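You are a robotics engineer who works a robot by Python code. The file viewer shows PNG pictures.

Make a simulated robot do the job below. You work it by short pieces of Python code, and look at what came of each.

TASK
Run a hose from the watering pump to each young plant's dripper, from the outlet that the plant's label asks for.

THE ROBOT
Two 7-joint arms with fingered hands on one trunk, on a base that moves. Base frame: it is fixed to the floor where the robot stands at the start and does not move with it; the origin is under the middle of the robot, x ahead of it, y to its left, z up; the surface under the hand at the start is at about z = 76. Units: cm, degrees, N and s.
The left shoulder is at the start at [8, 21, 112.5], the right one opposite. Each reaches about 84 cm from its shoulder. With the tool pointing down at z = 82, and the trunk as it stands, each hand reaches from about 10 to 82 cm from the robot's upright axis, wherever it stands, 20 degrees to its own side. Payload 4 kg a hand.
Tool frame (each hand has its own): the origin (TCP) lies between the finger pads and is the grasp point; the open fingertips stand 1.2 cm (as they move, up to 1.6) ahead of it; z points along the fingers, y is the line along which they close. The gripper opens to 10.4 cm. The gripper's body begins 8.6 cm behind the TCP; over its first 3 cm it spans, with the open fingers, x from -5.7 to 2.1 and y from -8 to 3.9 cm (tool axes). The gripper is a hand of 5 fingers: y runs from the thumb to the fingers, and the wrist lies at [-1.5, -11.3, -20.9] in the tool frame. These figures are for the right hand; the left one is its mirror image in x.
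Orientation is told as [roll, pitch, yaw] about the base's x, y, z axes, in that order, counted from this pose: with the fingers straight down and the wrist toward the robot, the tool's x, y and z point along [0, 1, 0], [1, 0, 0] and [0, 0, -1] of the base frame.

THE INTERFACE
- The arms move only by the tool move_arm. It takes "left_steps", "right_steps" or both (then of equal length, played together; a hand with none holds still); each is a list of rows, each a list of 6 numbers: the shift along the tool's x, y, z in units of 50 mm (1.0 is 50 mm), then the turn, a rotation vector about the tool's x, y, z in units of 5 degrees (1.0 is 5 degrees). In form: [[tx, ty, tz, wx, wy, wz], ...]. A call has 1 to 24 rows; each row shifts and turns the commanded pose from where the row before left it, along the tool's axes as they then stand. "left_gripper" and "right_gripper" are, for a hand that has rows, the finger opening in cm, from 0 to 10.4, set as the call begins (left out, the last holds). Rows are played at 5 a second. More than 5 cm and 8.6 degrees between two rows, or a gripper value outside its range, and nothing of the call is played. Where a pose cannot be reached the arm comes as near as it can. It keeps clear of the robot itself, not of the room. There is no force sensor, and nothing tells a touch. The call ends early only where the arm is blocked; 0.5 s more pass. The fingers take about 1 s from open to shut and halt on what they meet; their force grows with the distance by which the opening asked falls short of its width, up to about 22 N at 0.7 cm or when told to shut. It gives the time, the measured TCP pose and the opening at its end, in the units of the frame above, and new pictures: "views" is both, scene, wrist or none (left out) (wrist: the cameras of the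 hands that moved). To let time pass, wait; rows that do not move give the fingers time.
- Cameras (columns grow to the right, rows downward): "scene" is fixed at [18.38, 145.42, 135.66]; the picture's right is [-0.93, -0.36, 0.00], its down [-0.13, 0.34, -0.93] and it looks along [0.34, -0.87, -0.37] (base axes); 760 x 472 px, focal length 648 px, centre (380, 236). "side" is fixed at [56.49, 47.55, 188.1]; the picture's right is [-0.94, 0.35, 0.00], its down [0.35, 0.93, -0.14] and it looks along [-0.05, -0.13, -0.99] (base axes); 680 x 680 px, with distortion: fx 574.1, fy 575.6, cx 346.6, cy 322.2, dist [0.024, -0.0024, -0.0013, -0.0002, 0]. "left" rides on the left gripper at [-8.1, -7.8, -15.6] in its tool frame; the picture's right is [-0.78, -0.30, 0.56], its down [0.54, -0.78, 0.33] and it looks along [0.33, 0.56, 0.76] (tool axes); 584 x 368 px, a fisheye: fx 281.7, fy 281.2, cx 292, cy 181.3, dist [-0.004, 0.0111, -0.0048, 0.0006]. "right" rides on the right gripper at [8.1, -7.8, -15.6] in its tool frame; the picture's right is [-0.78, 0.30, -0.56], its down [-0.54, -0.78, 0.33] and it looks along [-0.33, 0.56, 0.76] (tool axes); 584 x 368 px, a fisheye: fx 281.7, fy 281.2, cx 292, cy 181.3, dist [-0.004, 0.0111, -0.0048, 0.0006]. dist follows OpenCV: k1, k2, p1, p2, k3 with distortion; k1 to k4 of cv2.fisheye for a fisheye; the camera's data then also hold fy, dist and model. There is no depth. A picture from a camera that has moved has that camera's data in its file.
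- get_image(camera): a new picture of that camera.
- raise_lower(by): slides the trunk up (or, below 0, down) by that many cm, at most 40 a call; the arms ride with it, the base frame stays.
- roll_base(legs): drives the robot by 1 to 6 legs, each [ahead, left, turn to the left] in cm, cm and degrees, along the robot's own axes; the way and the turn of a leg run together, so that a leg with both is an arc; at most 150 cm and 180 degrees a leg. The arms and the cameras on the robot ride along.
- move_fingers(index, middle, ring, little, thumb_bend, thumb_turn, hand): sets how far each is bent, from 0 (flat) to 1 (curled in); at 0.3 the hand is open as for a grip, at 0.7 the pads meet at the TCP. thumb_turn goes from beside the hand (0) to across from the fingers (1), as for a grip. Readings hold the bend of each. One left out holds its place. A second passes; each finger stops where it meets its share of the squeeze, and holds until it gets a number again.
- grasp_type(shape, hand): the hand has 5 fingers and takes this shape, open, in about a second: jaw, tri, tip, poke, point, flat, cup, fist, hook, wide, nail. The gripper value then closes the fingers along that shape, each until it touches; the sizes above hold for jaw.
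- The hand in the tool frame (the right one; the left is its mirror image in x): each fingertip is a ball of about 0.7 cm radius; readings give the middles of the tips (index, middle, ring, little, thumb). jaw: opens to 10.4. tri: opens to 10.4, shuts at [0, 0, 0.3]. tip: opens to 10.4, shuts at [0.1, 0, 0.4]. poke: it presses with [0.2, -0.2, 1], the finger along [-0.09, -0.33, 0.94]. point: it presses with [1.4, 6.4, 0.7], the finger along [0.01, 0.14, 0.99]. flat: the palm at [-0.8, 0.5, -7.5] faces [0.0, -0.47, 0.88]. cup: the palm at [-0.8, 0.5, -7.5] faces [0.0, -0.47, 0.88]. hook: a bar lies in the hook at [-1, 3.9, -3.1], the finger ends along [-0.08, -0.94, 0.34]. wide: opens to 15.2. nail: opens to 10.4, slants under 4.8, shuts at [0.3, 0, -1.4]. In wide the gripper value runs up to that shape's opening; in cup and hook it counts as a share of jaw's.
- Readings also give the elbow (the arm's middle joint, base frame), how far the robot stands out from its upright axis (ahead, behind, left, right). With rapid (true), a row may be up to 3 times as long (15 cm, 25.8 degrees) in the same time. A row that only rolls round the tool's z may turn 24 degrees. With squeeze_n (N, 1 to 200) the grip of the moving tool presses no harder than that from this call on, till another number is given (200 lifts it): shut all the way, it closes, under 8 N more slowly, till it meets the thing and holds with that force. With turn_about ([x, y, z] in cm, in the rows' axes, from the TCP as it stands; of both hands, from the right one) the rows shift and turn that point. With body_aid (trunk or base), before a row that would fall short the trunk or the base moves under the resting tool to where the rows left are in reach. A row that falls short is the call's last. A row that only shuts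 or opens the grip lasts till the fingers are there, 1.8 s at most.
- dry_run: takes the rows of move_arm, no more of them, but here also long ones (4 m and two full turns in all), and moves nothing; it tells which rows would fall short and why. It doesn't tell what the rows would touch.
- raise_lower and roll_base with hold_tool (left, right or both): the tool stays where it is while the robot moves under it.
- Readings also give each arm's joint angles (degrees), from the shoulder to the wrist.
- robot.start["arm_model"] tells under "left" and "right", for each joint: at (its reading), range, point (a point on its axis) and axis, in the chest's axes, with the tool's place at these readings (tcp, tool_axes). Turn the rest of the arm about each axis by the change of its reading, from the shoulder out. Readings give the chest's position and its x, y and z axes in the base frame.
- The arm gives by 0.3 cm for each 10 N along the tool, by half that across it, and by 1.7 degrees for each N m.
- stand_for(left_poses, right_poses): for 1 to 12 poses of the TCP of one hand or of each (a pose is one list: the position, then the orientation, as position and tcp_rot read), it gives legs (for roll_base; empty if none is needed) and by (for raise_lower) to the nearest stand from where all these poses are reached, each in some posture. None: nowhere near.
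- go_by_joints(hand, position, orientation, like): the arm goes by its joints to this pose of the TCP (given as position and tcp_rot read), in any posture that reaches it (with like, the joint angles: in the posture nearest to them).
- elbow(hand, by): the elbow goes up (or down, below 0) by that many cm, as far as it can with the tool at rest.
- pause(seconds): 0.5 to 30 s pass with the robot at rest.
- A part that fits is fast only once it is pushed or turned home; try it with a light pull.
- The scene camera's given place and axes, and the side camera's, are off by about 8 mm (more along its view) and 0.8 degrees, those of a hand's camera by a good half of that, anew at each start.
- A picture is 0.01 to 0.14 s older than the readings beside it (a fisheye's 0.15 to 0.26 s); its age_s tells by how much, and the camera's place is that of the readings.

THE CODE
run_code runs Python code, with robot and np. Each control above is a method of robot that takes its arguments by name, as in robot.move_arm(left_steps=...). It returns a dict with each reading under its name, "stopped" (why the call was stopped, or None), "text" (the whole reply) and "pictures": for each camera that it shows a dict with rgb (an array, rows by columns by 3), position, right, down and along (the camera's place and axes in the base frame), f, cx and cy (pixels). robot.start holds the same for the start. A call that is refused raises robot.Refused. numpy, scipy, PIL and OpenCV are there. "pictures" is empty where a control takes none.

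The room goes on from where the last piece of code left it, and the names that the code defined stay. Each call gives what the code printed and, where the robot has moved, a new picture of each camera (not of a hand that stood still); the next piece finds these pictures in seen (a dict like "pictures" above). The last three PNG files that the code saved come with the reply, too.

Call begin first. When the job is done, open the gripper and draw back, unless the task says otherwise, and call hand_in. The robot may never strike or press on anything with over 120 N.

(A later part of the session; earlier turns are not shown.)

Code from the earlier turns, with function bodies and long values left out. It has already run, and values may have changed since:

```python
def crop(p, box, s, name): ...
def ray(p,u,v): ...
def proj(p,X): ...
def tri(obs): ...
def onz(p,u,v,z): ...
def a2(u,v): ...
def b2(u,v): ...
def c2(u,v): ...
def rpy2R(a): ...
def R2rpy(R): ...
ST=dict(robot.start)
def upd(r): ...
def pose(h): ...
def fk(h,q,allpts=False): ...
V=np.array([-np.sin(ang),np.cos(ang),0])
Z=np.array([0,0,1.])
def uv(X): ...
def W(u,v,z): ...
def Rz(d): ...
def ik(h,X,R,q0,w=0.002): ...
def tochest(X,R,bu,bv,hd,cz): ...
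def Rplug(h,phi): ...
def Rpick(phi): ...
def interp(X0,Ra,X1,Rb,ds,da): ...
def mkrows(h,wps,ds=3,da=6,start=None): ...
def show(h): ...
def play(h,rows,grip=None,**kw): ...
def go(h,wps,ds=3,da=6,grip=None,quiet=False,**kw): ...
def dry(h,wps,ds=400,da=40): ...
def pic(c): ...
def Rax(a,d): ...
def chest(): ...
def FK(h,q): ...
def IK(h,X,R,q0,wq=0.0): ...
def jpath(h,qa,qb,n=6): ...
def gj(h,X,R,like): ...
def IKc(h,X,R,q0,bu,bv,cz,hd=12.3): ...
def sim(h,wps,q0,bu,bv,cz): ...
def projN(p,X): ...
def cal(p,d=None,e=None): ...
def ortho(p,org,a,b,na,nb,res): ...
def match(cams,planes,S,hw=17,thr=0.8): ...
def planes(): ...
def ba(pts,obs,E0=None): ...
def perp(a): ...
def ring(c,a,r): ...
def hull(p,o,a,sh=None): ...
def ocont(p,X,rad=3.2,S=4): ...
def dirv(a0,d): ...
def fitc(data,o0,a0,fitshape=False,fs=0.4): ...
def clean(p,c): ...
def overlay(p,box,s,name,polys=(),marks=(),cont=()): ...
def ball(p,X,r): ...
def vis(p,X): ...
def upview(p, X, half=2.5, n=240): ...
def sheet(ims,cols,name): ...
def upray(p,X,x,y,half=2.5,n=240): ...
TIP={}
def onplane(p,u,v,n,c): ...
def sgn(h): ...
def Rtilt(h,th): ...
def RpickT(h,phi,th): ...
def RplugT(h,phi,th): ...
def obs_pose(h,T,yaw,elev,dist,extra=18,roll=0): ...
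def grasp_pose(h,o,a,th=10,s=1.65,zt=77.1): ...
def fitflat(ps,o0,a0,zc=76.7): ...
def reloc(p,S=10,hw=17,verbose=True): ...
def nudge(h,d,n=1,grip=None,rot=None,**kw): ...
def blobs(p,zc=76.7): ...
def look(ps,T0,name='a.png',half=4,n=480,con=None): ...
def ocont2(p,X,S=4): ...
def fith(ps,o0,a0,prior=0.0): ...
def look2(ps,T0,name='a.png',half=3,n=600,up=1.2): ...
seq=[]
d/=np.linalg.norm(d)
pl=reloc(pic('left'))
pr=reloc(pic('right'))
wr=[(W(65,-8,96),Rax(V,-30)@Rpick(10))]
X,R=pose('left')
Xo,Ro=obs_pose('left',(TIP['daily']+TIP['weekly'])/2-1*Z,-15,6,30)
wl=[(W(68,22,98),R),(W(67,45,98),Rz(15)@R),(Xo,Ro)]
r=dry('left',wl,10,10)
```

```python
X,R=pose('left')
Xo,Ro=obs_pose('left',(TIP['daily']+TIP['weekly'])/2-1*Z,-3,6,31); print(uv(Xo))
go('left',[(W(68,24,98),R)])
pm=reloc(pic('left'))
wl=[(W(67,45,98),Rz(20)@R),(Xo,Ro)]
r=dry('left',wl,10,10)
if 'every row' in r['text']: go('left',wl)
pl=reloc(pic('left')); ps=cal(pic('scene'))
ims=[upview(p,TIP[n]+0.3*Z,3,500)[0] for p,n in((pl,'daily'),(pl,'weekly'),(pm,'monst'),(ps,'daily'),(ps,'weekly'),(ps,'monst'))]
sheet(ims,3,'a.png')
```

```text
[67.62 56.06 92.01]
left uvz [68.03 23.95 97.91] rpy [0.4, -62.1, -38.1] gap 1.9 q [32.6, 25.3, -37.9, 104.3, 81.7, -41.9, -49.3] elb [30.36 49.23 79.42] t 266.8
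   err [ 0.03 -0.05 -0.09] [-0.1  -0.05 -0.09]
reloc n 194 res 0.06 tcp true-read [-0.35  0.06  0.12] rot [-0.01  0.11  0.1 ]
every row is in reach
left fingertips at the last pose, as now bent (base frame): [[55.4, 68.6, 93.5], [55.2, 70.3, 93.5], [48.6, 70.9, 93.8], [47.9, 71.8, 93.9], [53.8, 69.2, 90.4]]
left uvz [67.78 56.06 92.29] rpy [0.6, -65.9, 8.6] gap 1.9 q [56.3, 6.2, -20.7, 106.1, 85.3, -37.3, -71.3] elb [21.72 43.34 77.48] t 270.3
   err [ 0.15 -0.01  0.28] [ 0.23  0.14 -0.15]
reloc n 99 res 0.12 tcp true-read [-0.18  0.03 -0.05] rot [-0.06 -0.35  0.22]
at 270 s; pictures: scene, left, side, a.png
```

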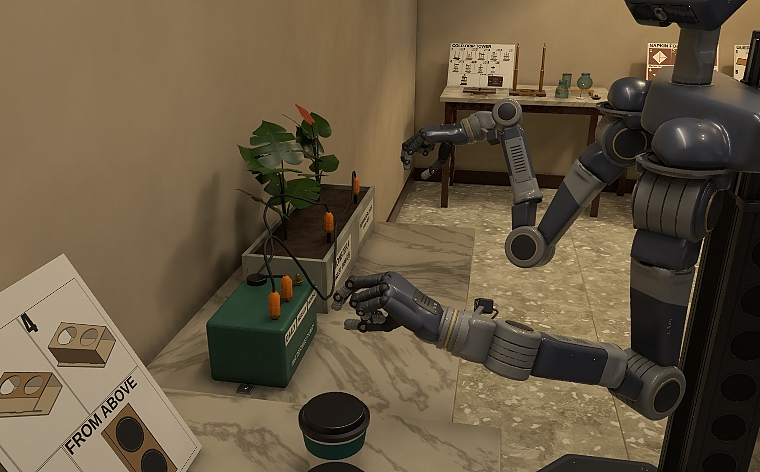

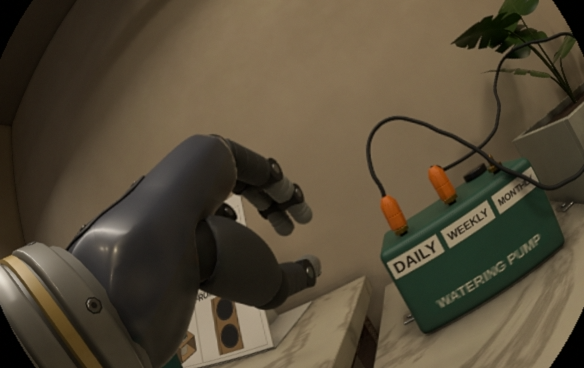

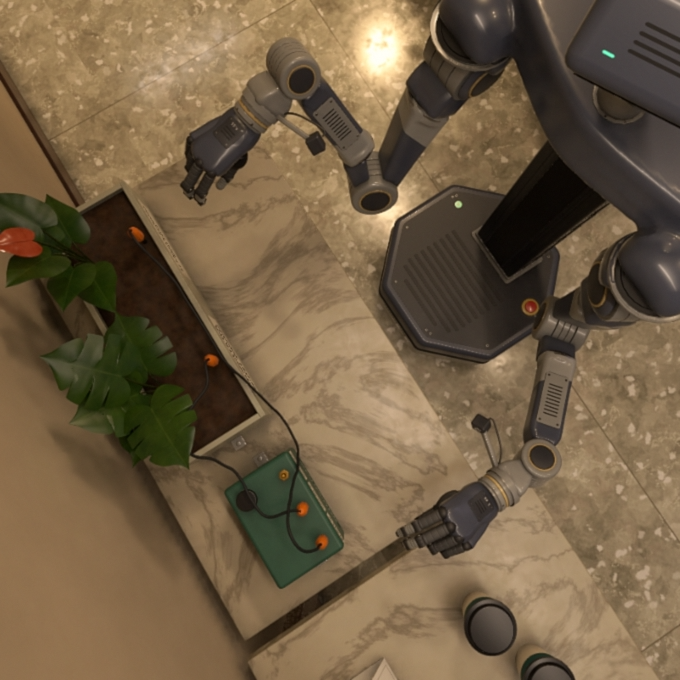

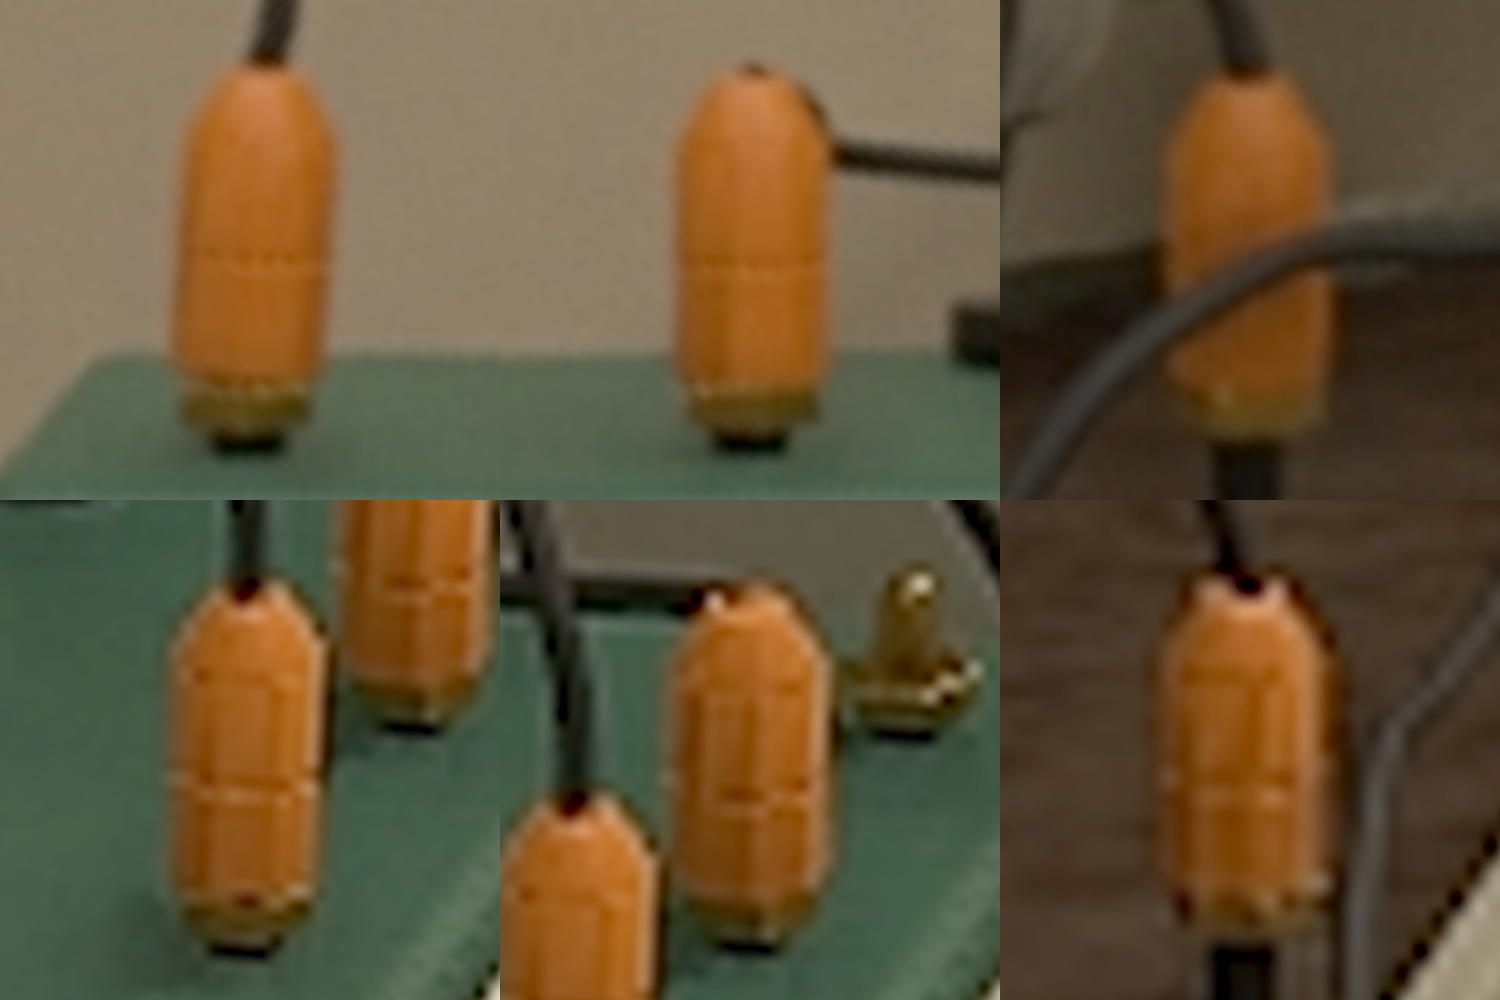

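```python
Rq=RplugT('left',-3,10)
Xd=TIP['daily']+W(-0.38,0.0,0.6)
wl=[(W(67,52,94),Rax(V,-35)@Rpick(0)),(W(71.5,50.6,92.5),Rq),(Xd+W(-4,0.2,0.8),Rq)]
r=dry('left',wl+[(Xd,Rq)],10,10)
sim('left',[pose('left')]+wl,ST['left_joint angles'],13.7,20.9,107.7)
if 'every row' in r['text']:
    go('left',wl[:1],grip=3.2)
    r=dry('left',wl[1:]+[(Xd,Rq)],10,10)
    if 'every row' in r['text']: go('left',wl[1:],ds=2,da=5)
```

```text
every row is in reach
left fingertips at the last pose, as now bent (base frame): [[67.9, 68.1, 90.2], [67.6, 68.1, 88.5], [62.0, 64.7, 87.9], [61.2, 64.5, 87.0], [68.2, 64.6, 89.4]]
    [ 56.   6. -21. 105.  86. -37. -72.] [22. 43. 78.]
    [ 47.  26. -25. 119.  28. -70.  -7.] 0.0 [29. 51. 80.]
    [ 14.  11. -19. 109. -48. -55. 128.] 0.0 [25. 43. 78.]
    [ 13.  18. -19.  97. -51. -52. 135.] 0.0 [28. 44. 79.]
left uvz [66.93 52.13 93.87] rpy [-0.2, -34.7, 12.7] gap 3.06 q [47.5, 26.2, -25.6, 119.5, 27.7, -70.5, -6.1] elb [28.63 51.19 79.71] t 271.9
   err [-0.07  0.13 -0.13] [-0.23  0.26  0.29]
every row is in reach
left fingertips at the last pose, as now bent (base frame): [[67.9, 68.5, 90.4], [67.6, 68.5, 88.7], [62.1, 64.6, 88.1], [61.3, 64.3, 87.1], [68.4, 63.9, 89.6]]
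left uvz [76.35 50.45 90.41] rpy [-80.4, 0.2, 99.2] gap 3.06 q [11.6, 17.5, -17.7, 97.9, -51.5, -52.0, 134.8] elb [28.29 44.07 78.21] t 277.0
   err [ 0.13 -0.12  0.02] [-0.13 -0.43 -0.1 ]
at 277 s; pictures: scene, left, side
```

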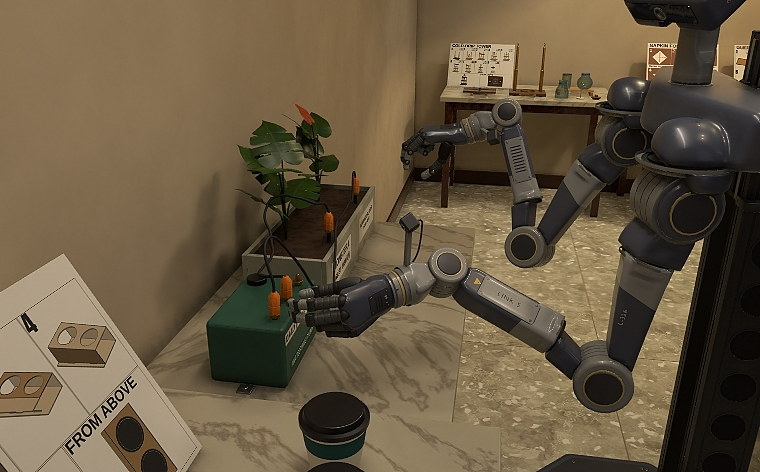

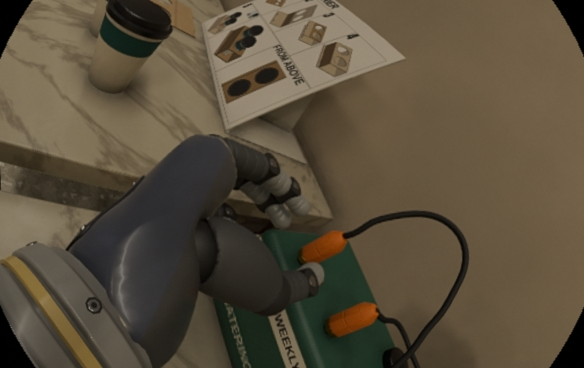

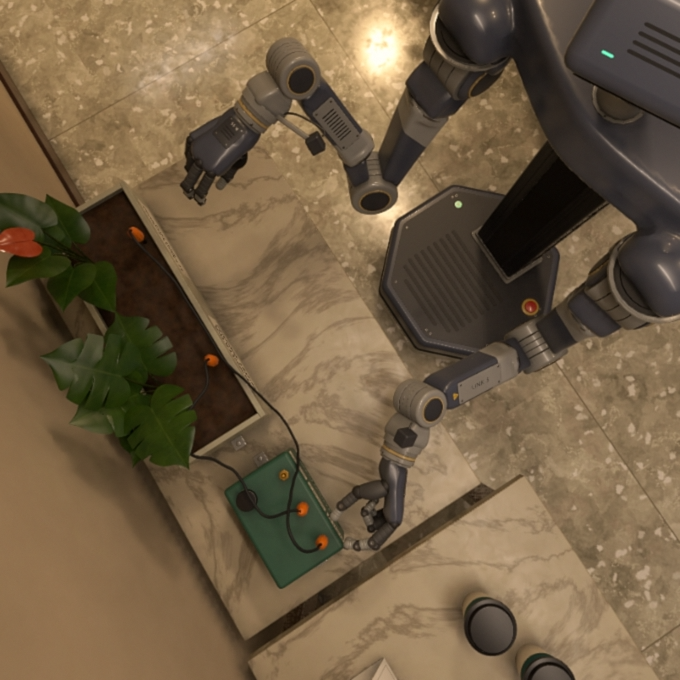

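```python
Xo,Ro=obs_pose('right',TIP['daily']+0.5*Z,45,9,38); print(uv(Xo))
wr=[(W(67,15,98),Ro),(Xo,Ro)]
r=dry('right',wr,10,10)
if 'every row' in r['text']: go('right',wr,grip=2.0)
pa=reloc(pic('right'))
go('left',[(Xd+W(-1.5,0.1,0.3),Rq)],ds=1)
go('left',[(Xd,Rq)],ds=0.5)
pb=reloc(pic('right'))
look2([pa,pb,cal(pic('left')),cal(pic('side'))],TIP['daily'],half=3,n=600,up=0.3)
```

```text
[72.12 30.44 95.3 ]
every row is in reach
right fingertips at the last pose, as now bent (base frame): [[64.0, 46.9, 97.2], [65.5, 46.0, 97.3], [63.2, 39.4, 97.3], [63.8, 38.3, 97.4], [63.6, 44.6, 93.1]]
right uvz [72.24 30.71 95.44] rpy [-0.1, -62.9, 57.5] gap 1.89 q [-40.3, 28.0, 27.2, 91.2, 57.4, -37.2, -60.0] elb [30.26  8.72 80.08] t 280.5
   err [0.12 0.27 0.14] [-0.11  0.02  0.11]
reloc n 100 res 0.14 tcp true-read [ 0.04  0.23 -0.03] rot [-0.15 -0.17 -0.25]
left uvz [78.74 50.61 89.67] rpy [-80.0, -0.2, 99.1] gap 3.06 q [12.9, 21.6, -20.1, 91.9, -51.8, -51.8, 137.5] elb [30.28 44.39 78.89] t 281.5
   err [ 0.02  0.14 -0.22] [ 0.2   0.03 -0.2 ]
left uvz [80.22 50.23 89.53] rpy [-79.8, -0.3, 99.1] gap 3.06 q [11.9, 24.1, -20.0, 88.3, -52.3, -51.8, 139.2] elb [31.99 44.93 79.41] t 282.5
   err [ 0.   -0.14 -0.06] [ 0.26  0.25 -0.2 ]
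reloc n 101 res 0.15 tcp true-read [ 0.02  0.15 -0.01] rot [-0.08 -0.22 -0.22]
view dir [ 0.71  0.69 -0.15] right [ 0.69 -0.72  0.  ] px/cm 100.0
view dir [ 0.71  0.69 -0.15] right [ 0.7  -0.72  0.  ] px/cm 100.0
view dir [ 0.77  0.35 -0.54] right [ 0.41 -0.91  0.  ] px/cm 100.0
view dir [ 0.15  0.16 -0.98] right [ 0.72 -0.69  0.  ] px/cm 100.0
at 283 s; pictures: scene, right, left, side, a.png
```

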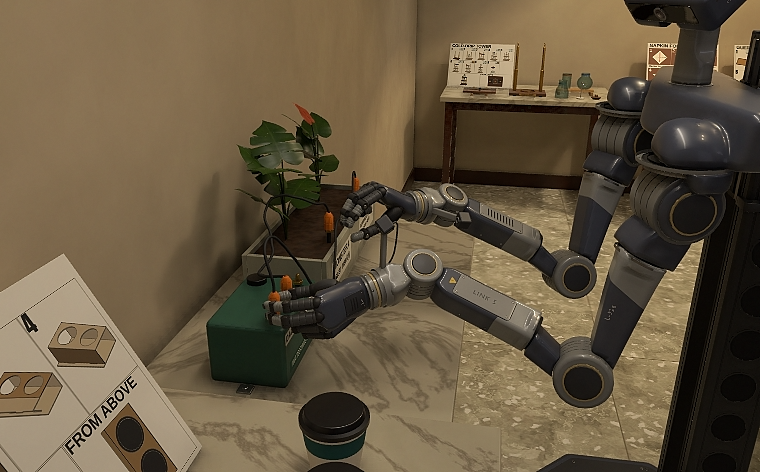

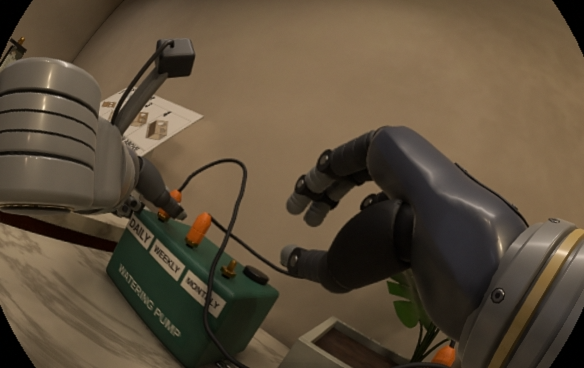

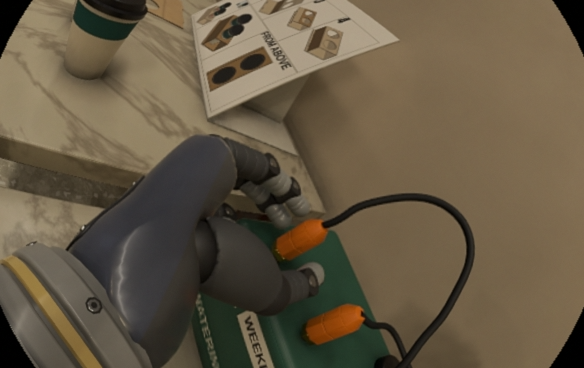

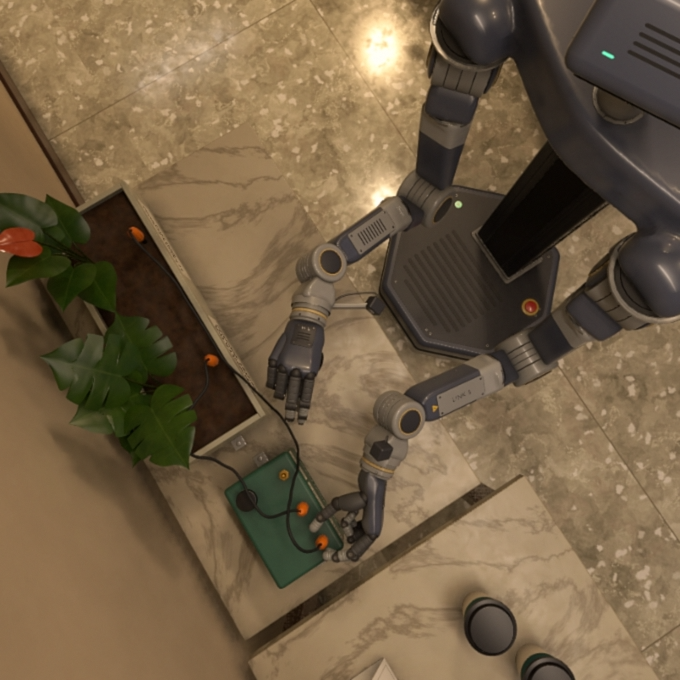

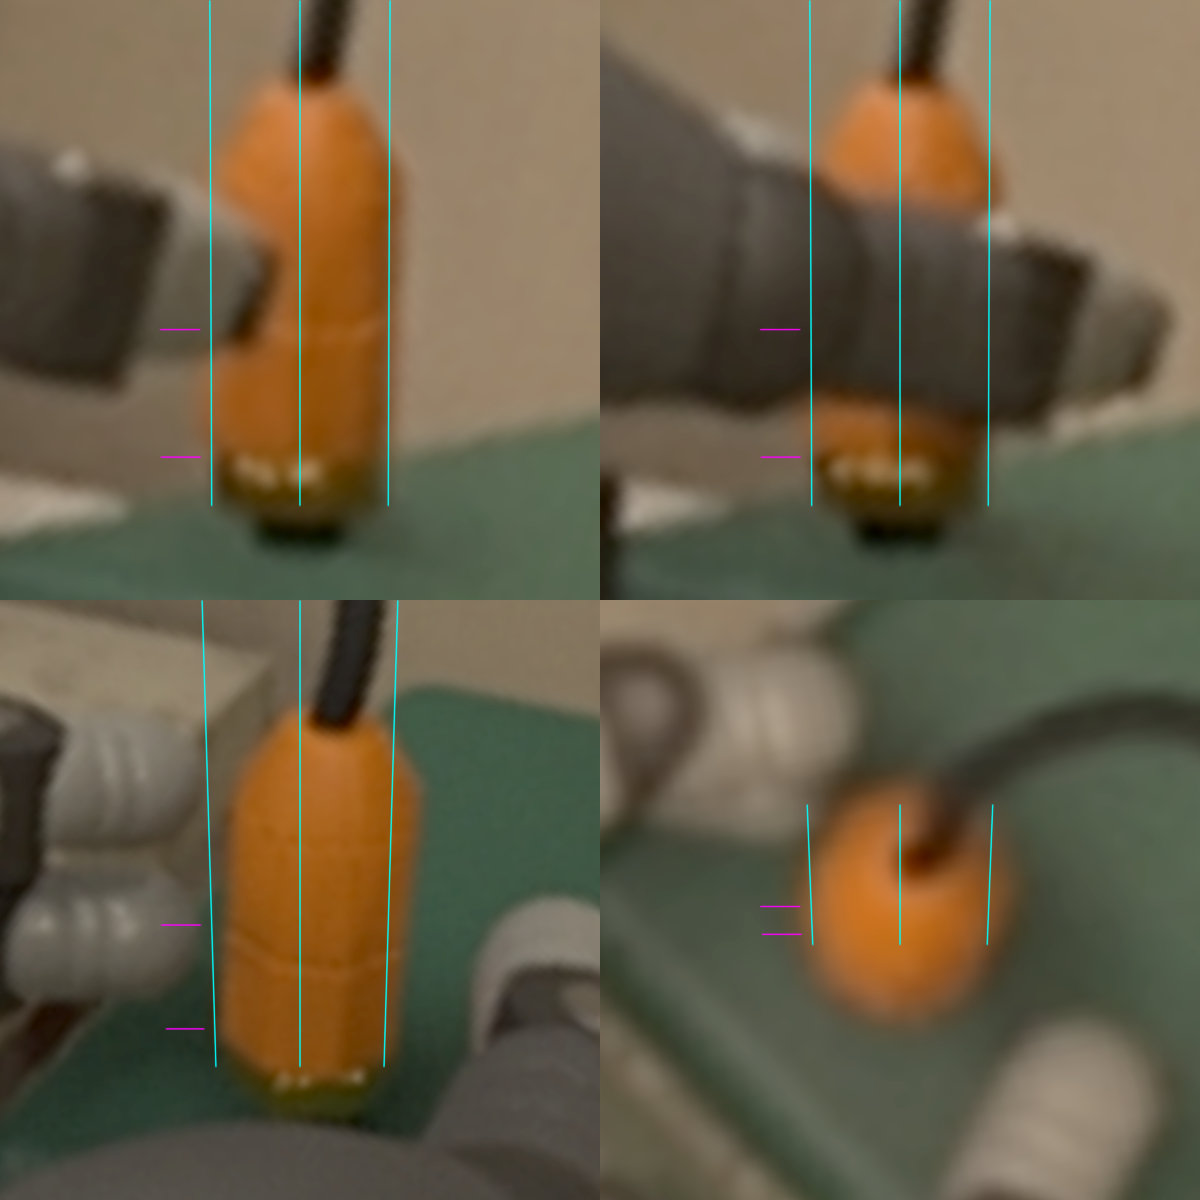

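```python
nudge('left',W(0,0.22,0),1)
nudge('left',[0,0,0],1,grip=0.0,squeeze_n=16)
seq=[reloc(pic('right'),verbose=False)]
nudge('left',W(0,0.06,-0.6),3,rot=W(-1.5,0,0)); seq.append(reloc(pic('right'),verbose=False))
look2(seq+[cal(pic('left')),cal(pic('side'))],TIP['daily'],half=3,n=600,up=0.3)
```

```text
left uvz [80.26 50.41 89.63] rpy [-79.8, -0.3, 99.0] gap 3.06 q [12.1, 24.0, -19.9, 88.5, -52.0, -51.5, 138.8] elb [31.5  44.96 79.24] t 283.0
left uvz [80.18 50.46 89.6 ] rpy [-79.8, -0.4, 99.1] gap 1.41 q [12.2, 24.1, -19.8, 88.4, -51.9, -51.5, 138.7] elb [31.65 44.93 79.43] t 284.5
left uvz [80.12 50.51 89.39] rpy [-80.4, 1.4, 99.1] gap 1.35 q [12.0, 24.0, -19.4, 88.2, -51.4, -51.2, 140.0] elb [31.75 44.79 79.13] t 285.5
view dir [ 0.71  0.69 -0.15] right [ 0.7  -0.72  0.  ] px/cm 100.0
view dir [ 0.71  0.69 -0.15] right [ 0.7  -0.72  0.  ] px/cm 100.0
view dir [ 0.78  0.32 -0.54] right [ 0.39 -0.92  0.  ] px/cm 100.0
view dir [ 0.15  0.16 -0.98] right [ 0.72 -0.69  0.  ] px/cm 100.0
at 286 s; pictures: scene, left, side, a.png
```

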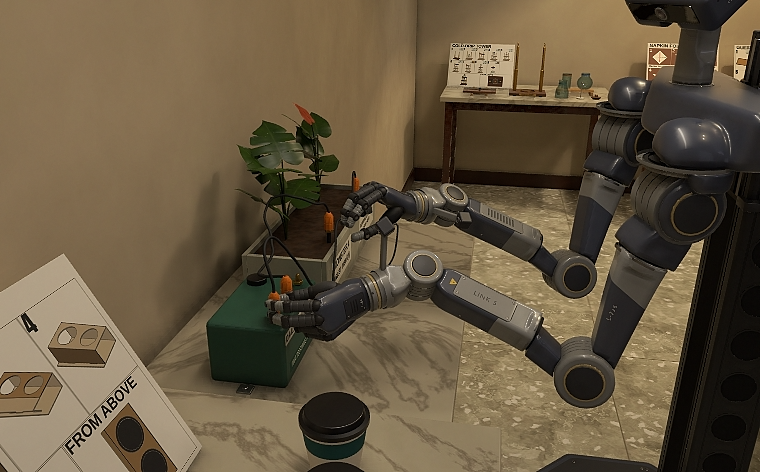

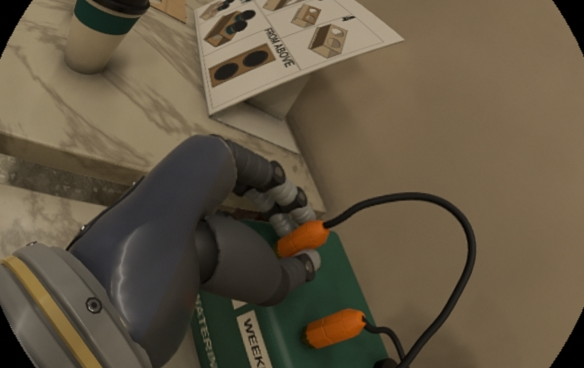

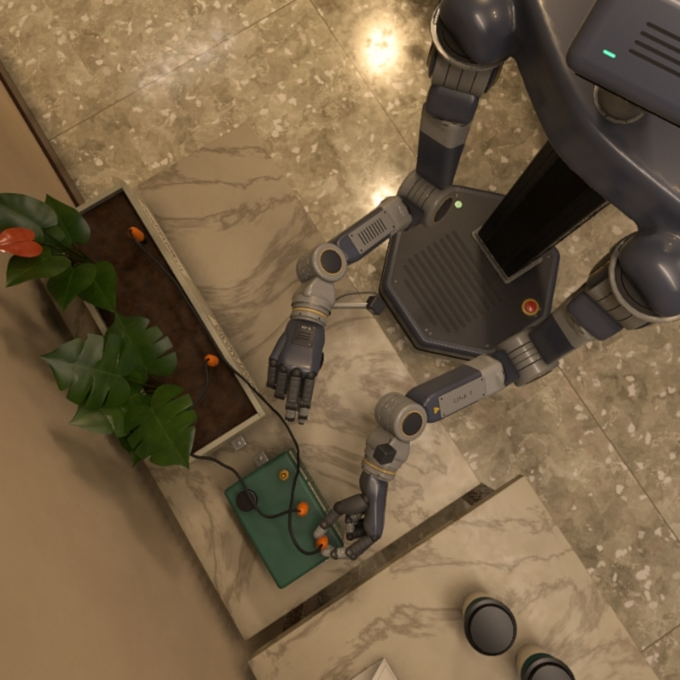

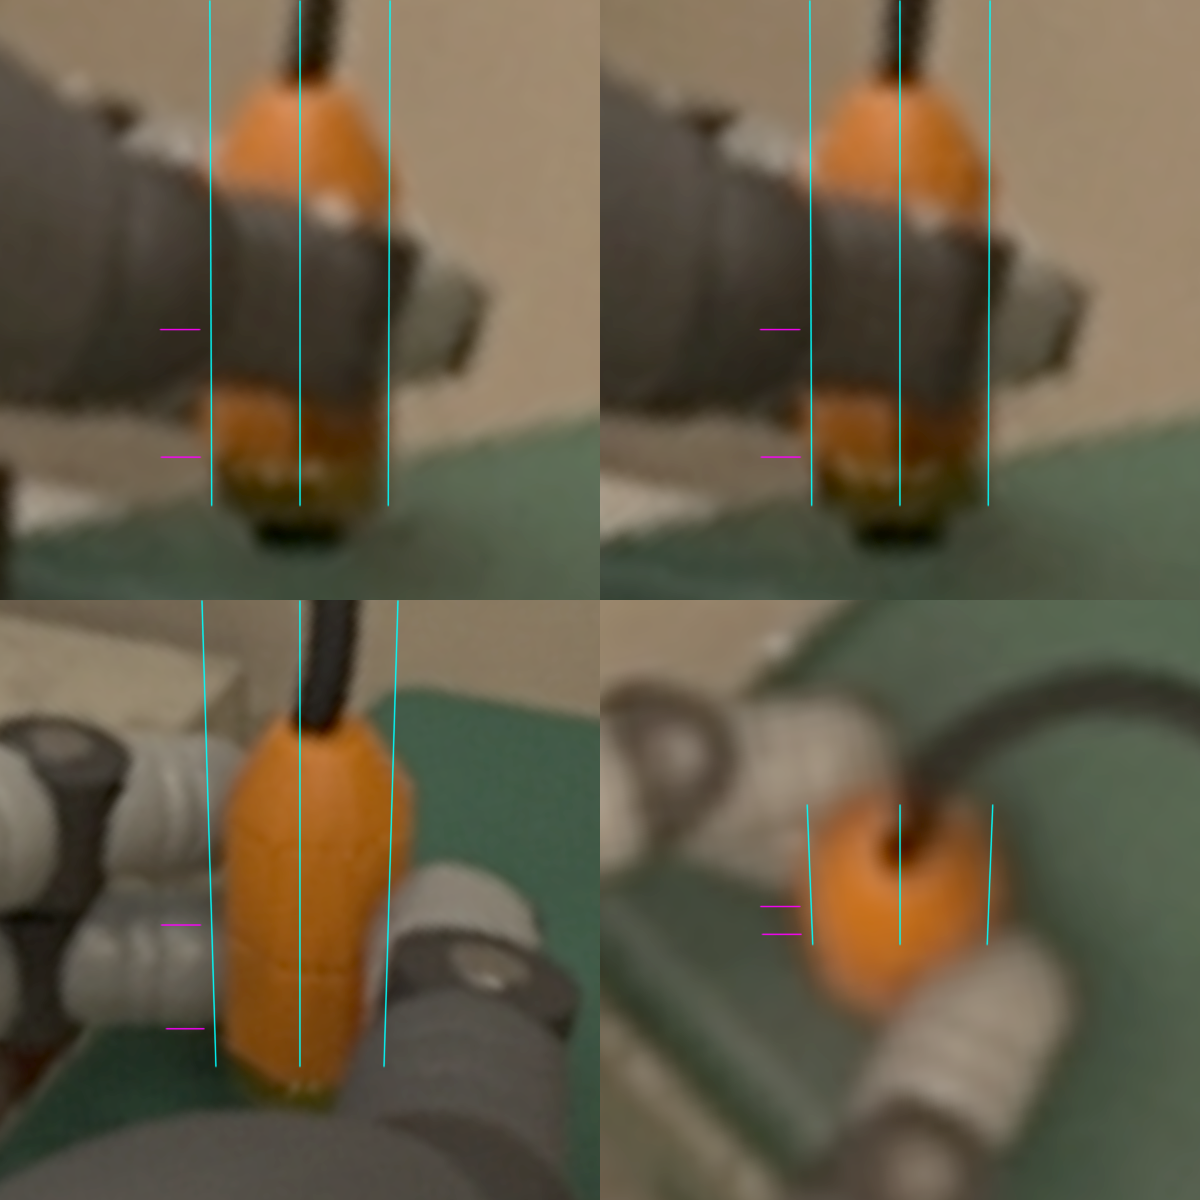

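```python
seq=[]
nudge('left',W(0,0,-0.4),2); seq.append(reloc(pic('right'),verbose=False))
nudge('left',W(0,0,0.7),3); seq.append(reloc(pic('right'),verbose=False))
nudge('left',[0,0,0],1,grip=3.0)
X,R=pose('left')
nudge('left',-6*R[:,2]+0.5*Z,6); upd(robot.pause(seconds=1))
p=reloc(pic('right'),verbose=False)
look2(seq+[p,cal(pic('scene'))],TIP['daily'],half=3,n=600,up=0.3)
```

```text
left uvz [80.26 50.51 89.43] rpy [-80.8, 1.4, 99.1] gap 1.39 q [12.0, 23.8, -19.4, 87.9, -52.2, -50.7, 140.8] elb [31.37 44.54 79.48] t 286.4
left uvz [80.19 50.59 89.54] rpy [-80.3, 1.4, 99.2] gap 1.39 q [11.9, 24.1, -19.3, 88.5, -51.1, -51.5, 139.6] elb [31.45 44.89 79.27] t 287.3
left uvz [80.18 50.44 89.36] rpy [-80.1, 1.5, 99.1] gap 3.0 q [11.9, 24.1, -19.3, 88.3, -51.1, -51.5, 139.6] elb [31.61 44.89 79.33] t 288.8
left uvz [74.42 50.76 90.83] rpy [-80.1, 1.5, 99.1] gap 2.98 q [13.5, 14.9, -18.8, 102.9, -48.8, -53.6, 132.2] elb [27.09 44.1  77.77] t 290.4
view dir [ 0.71  0.69 -0.15] right [ 0.69 -0.72  0.  ] px/cm 100.0
view dir [ 0.71  0.69 -0.15] right [ 0.7  -0.72  0.  ] px/cm 100.0
view dir [ 0.71  0.69 -0.15] right [ 0.7  -0.72  0.  ] px/cm 100.0
view dir [ 0.3  -0.84 -0.45] right [-0.94 -0.33  0.  ] px/cm 100.0
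at 291 s; pictures: scene, left, side, a.png
```

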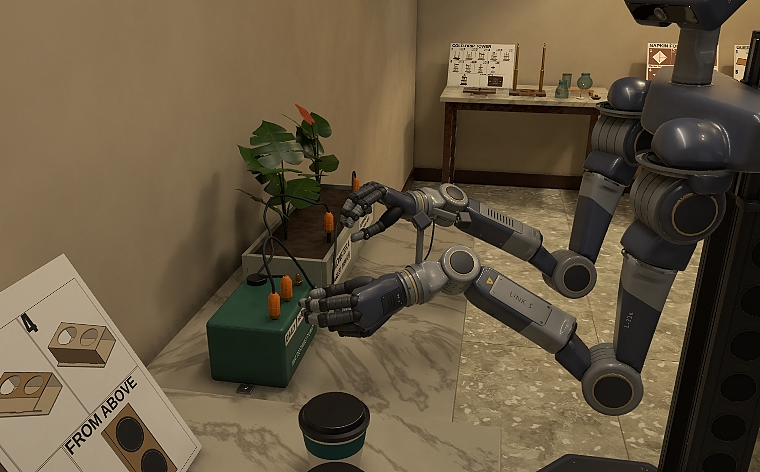

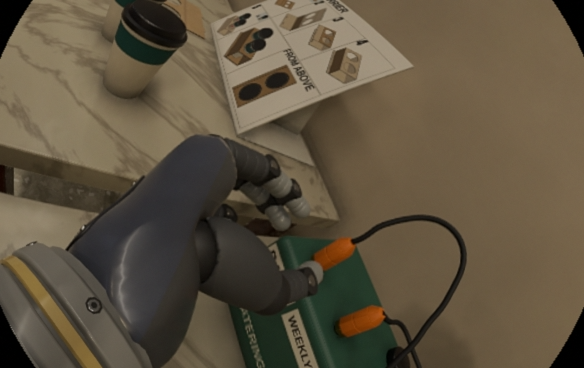

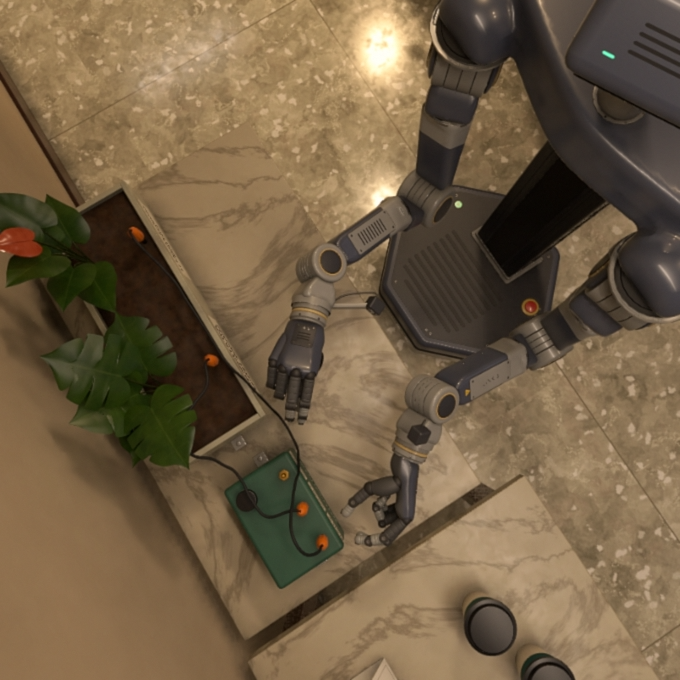

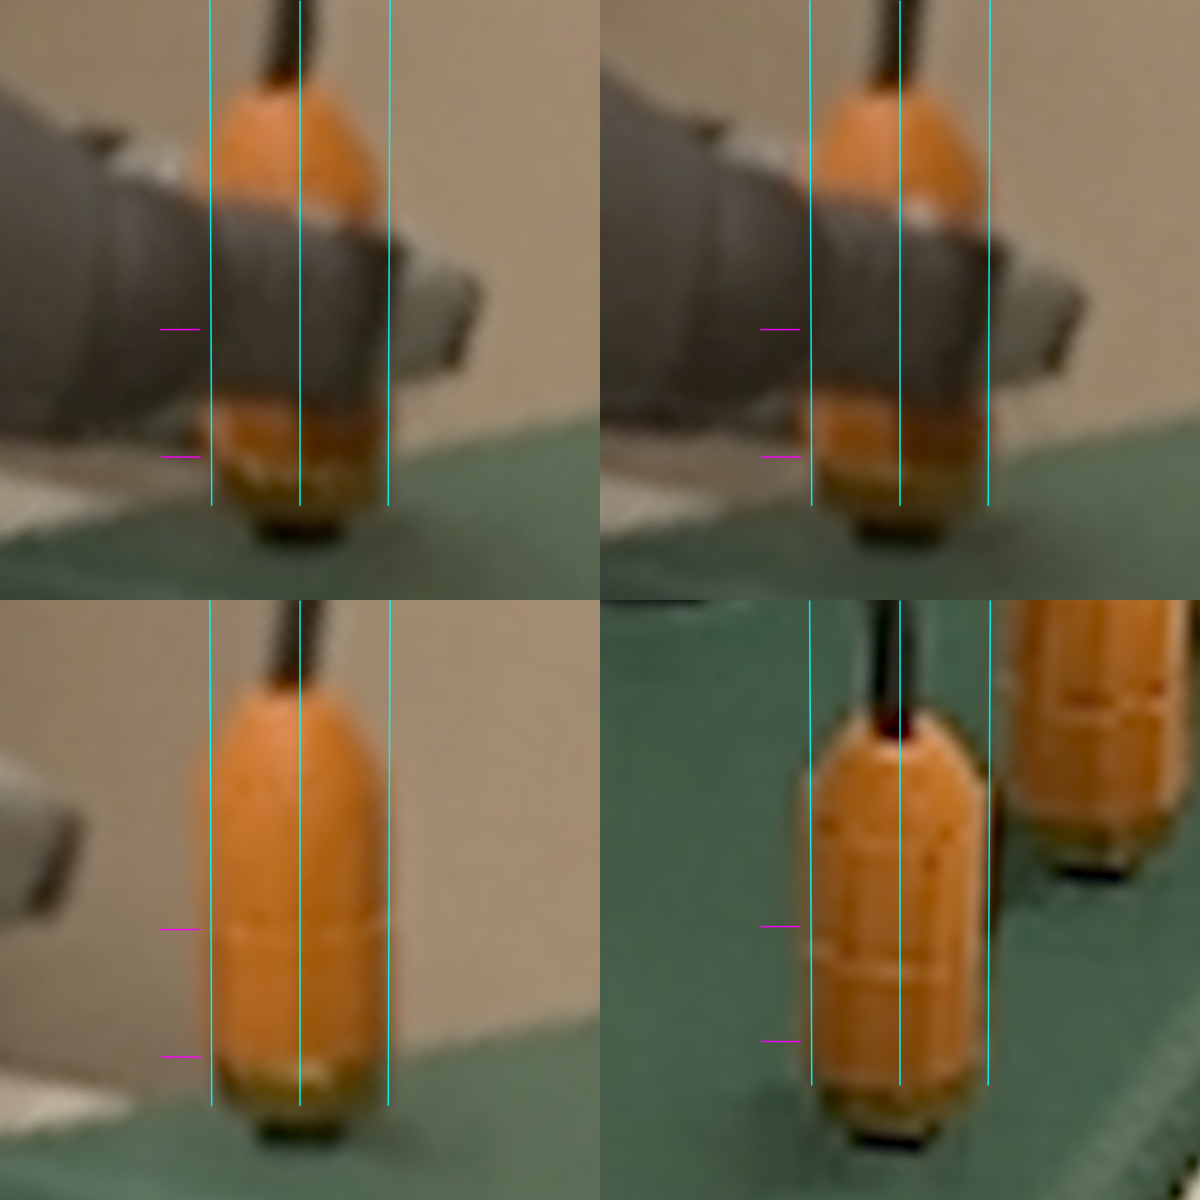

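```python
X,R=pose('right')
wr=[(W(67,15,99),R),(W(64,-6,98),Rax(V,-35)@Rpick(15))]
r=dry('right',wr,10,10)
if 'every row' in r['text']: go('right',wr)
X,R=pose('left')
wl=[(W(70,50,95),R),(W(63,47,98),Rax(V,-35)@Rpick(0))]
r=dry('left',wl,10,10)
if 'every row' in r['text']: go('left',wl)
nudge('left',[0,0,0],2,grip=10.4); nudge('right',[0,0,0],2,grip=10.4)
r=upd(robot.roll_base(legs=[[-10,0,0]])); print(r['stopped'],ST['robot x, y, heading'])
upd(robot.pause(seconds=6))
ps=cal(pic('scene')); pl=cal(pic('left')); pr=cal(pic('right'))
ims=[upview(p,TIP[n]+0.3*Z,3,360)[0] for p,n in((ps,'daily'),(ps,'weekly'),(ps,'monst'),(ps,'flam'),(pl,'daily'),(pl,'weekly'),(pr,'monst'),(pr,'flam'))]
sheet(ims,4,'a.png')
crop(ps,(190,90,460,420),3,'b.png')
```

```text
every row is in reach
right fingertips at the last pose, as now bent (base frame): [[64.8, 9.3, 98.4], [65.5, 7.7, 98.6], [61.1, 4.5, 102.5], [61.1, 3.4, 103.1], [62.6, 7.0, 96.6]]
right uvz [63.82 -6.13 97.87] rpy [-10.3, -33.8, 30.1] gap 1.89 q [-2.2, 35.1, 32.0, 125.4, 24.3, -96.1, -36.4] elb [37.5   1.62 81.95] t 294.8
   err [-0.18 -0.13 -0.13] [ 0.06 -0.15 -0.33]
every row is in reach
left fingertips at the last pose, as now bent (base frame): [[53.6, 59.0, 98.9], [53.3, 60.6, 98.9], [47.2, 60.9, 102.2], [46.5, 61.9, 102.6], [49.8, 58.9, 96.4]]
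left uvz [62.82 46.92 98.11] rpy [0.0, -34.6, 12.5] gap 2.98 q [38.9, 30.2, -23.4, 131.5, 20.7, -85.2, 3.9] elb [31.32 51.12 80.4 ] t 299.1
   err [-0.18 -0.08  0.11] [-0.09  0.39  0.2 ]
left uvz [62.84 46.93 98.1 ] rpy [-0.2, -34.7, 12.6] gap 9.74 q [38.9, 30.2, -23.3, 131.4, 20.7, -85.2, 4.0] elb [31.32 51.12 80.4 ] t 304.5
right uvz [63.85 -6.08 97.92] rpy [-10.3, -33.9, 30.1] gap 9.9 q [-2.2, 35.2, 31.9, 125.4, 24.3, -96.2, -36.3] elb [37.46  1.81 82.04] t 309.9
None [-0.75, 21.55, 12.4]
at 318 s; pictures: scene, right, left, side, a.png, b.png
```

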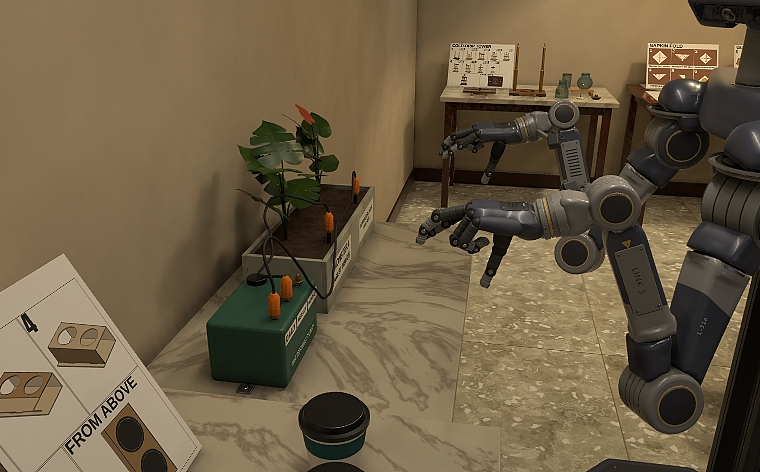

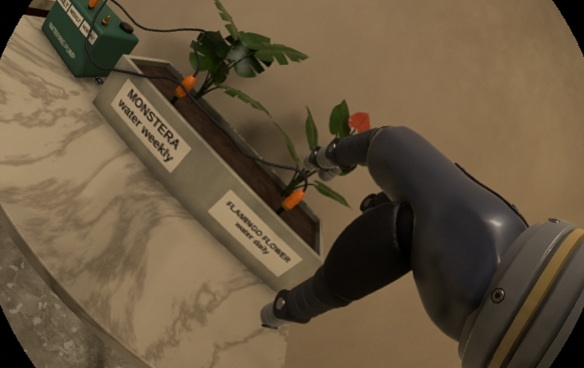

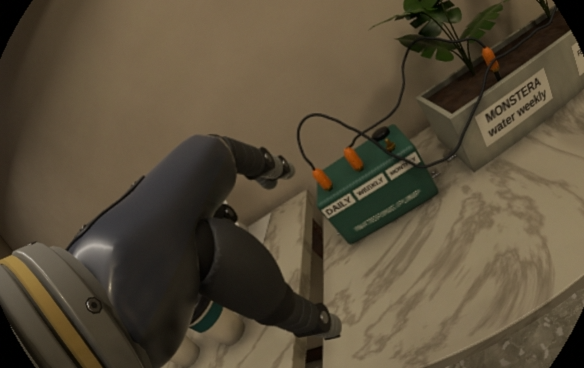

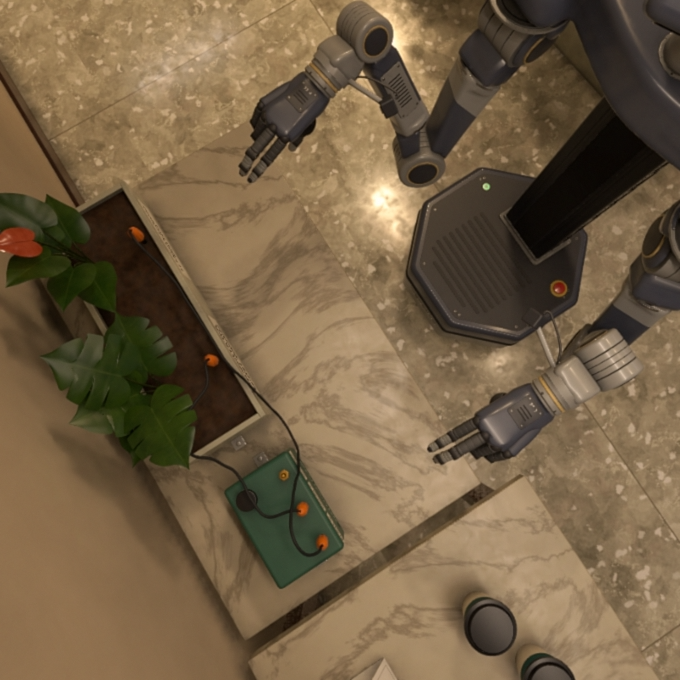

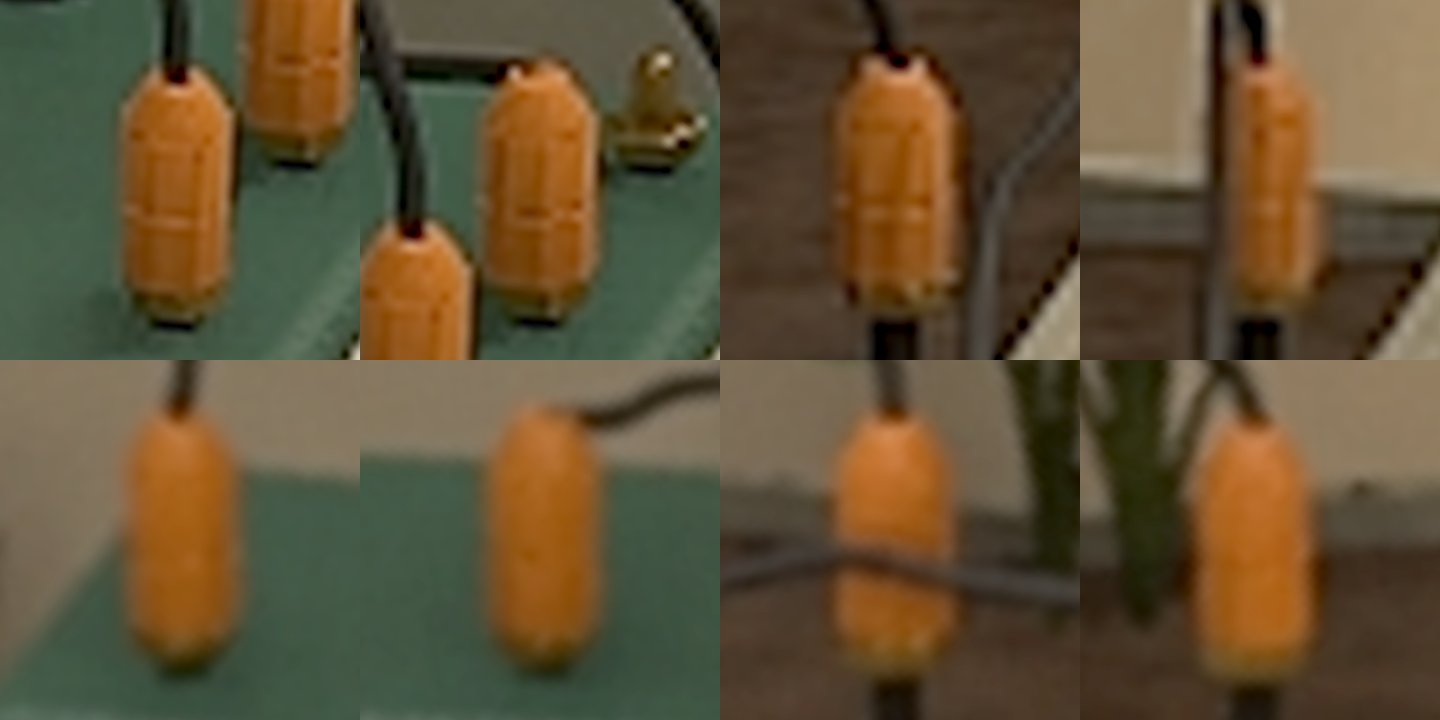

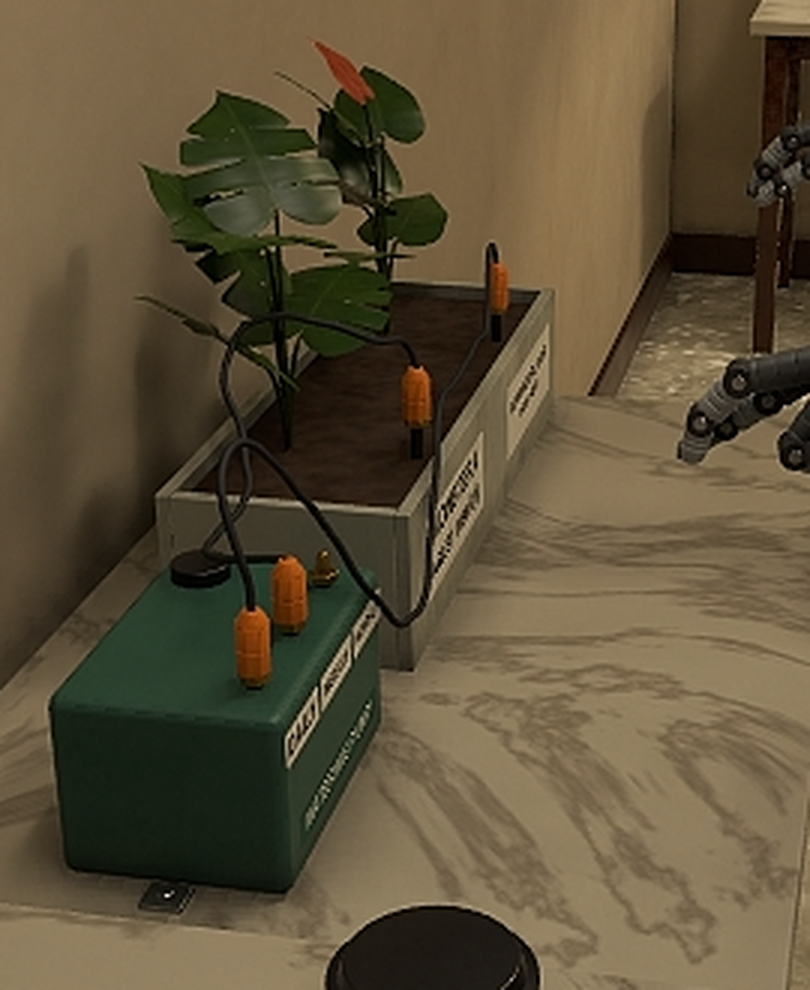

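Request:
hand_in()

```text
Handed in.
```

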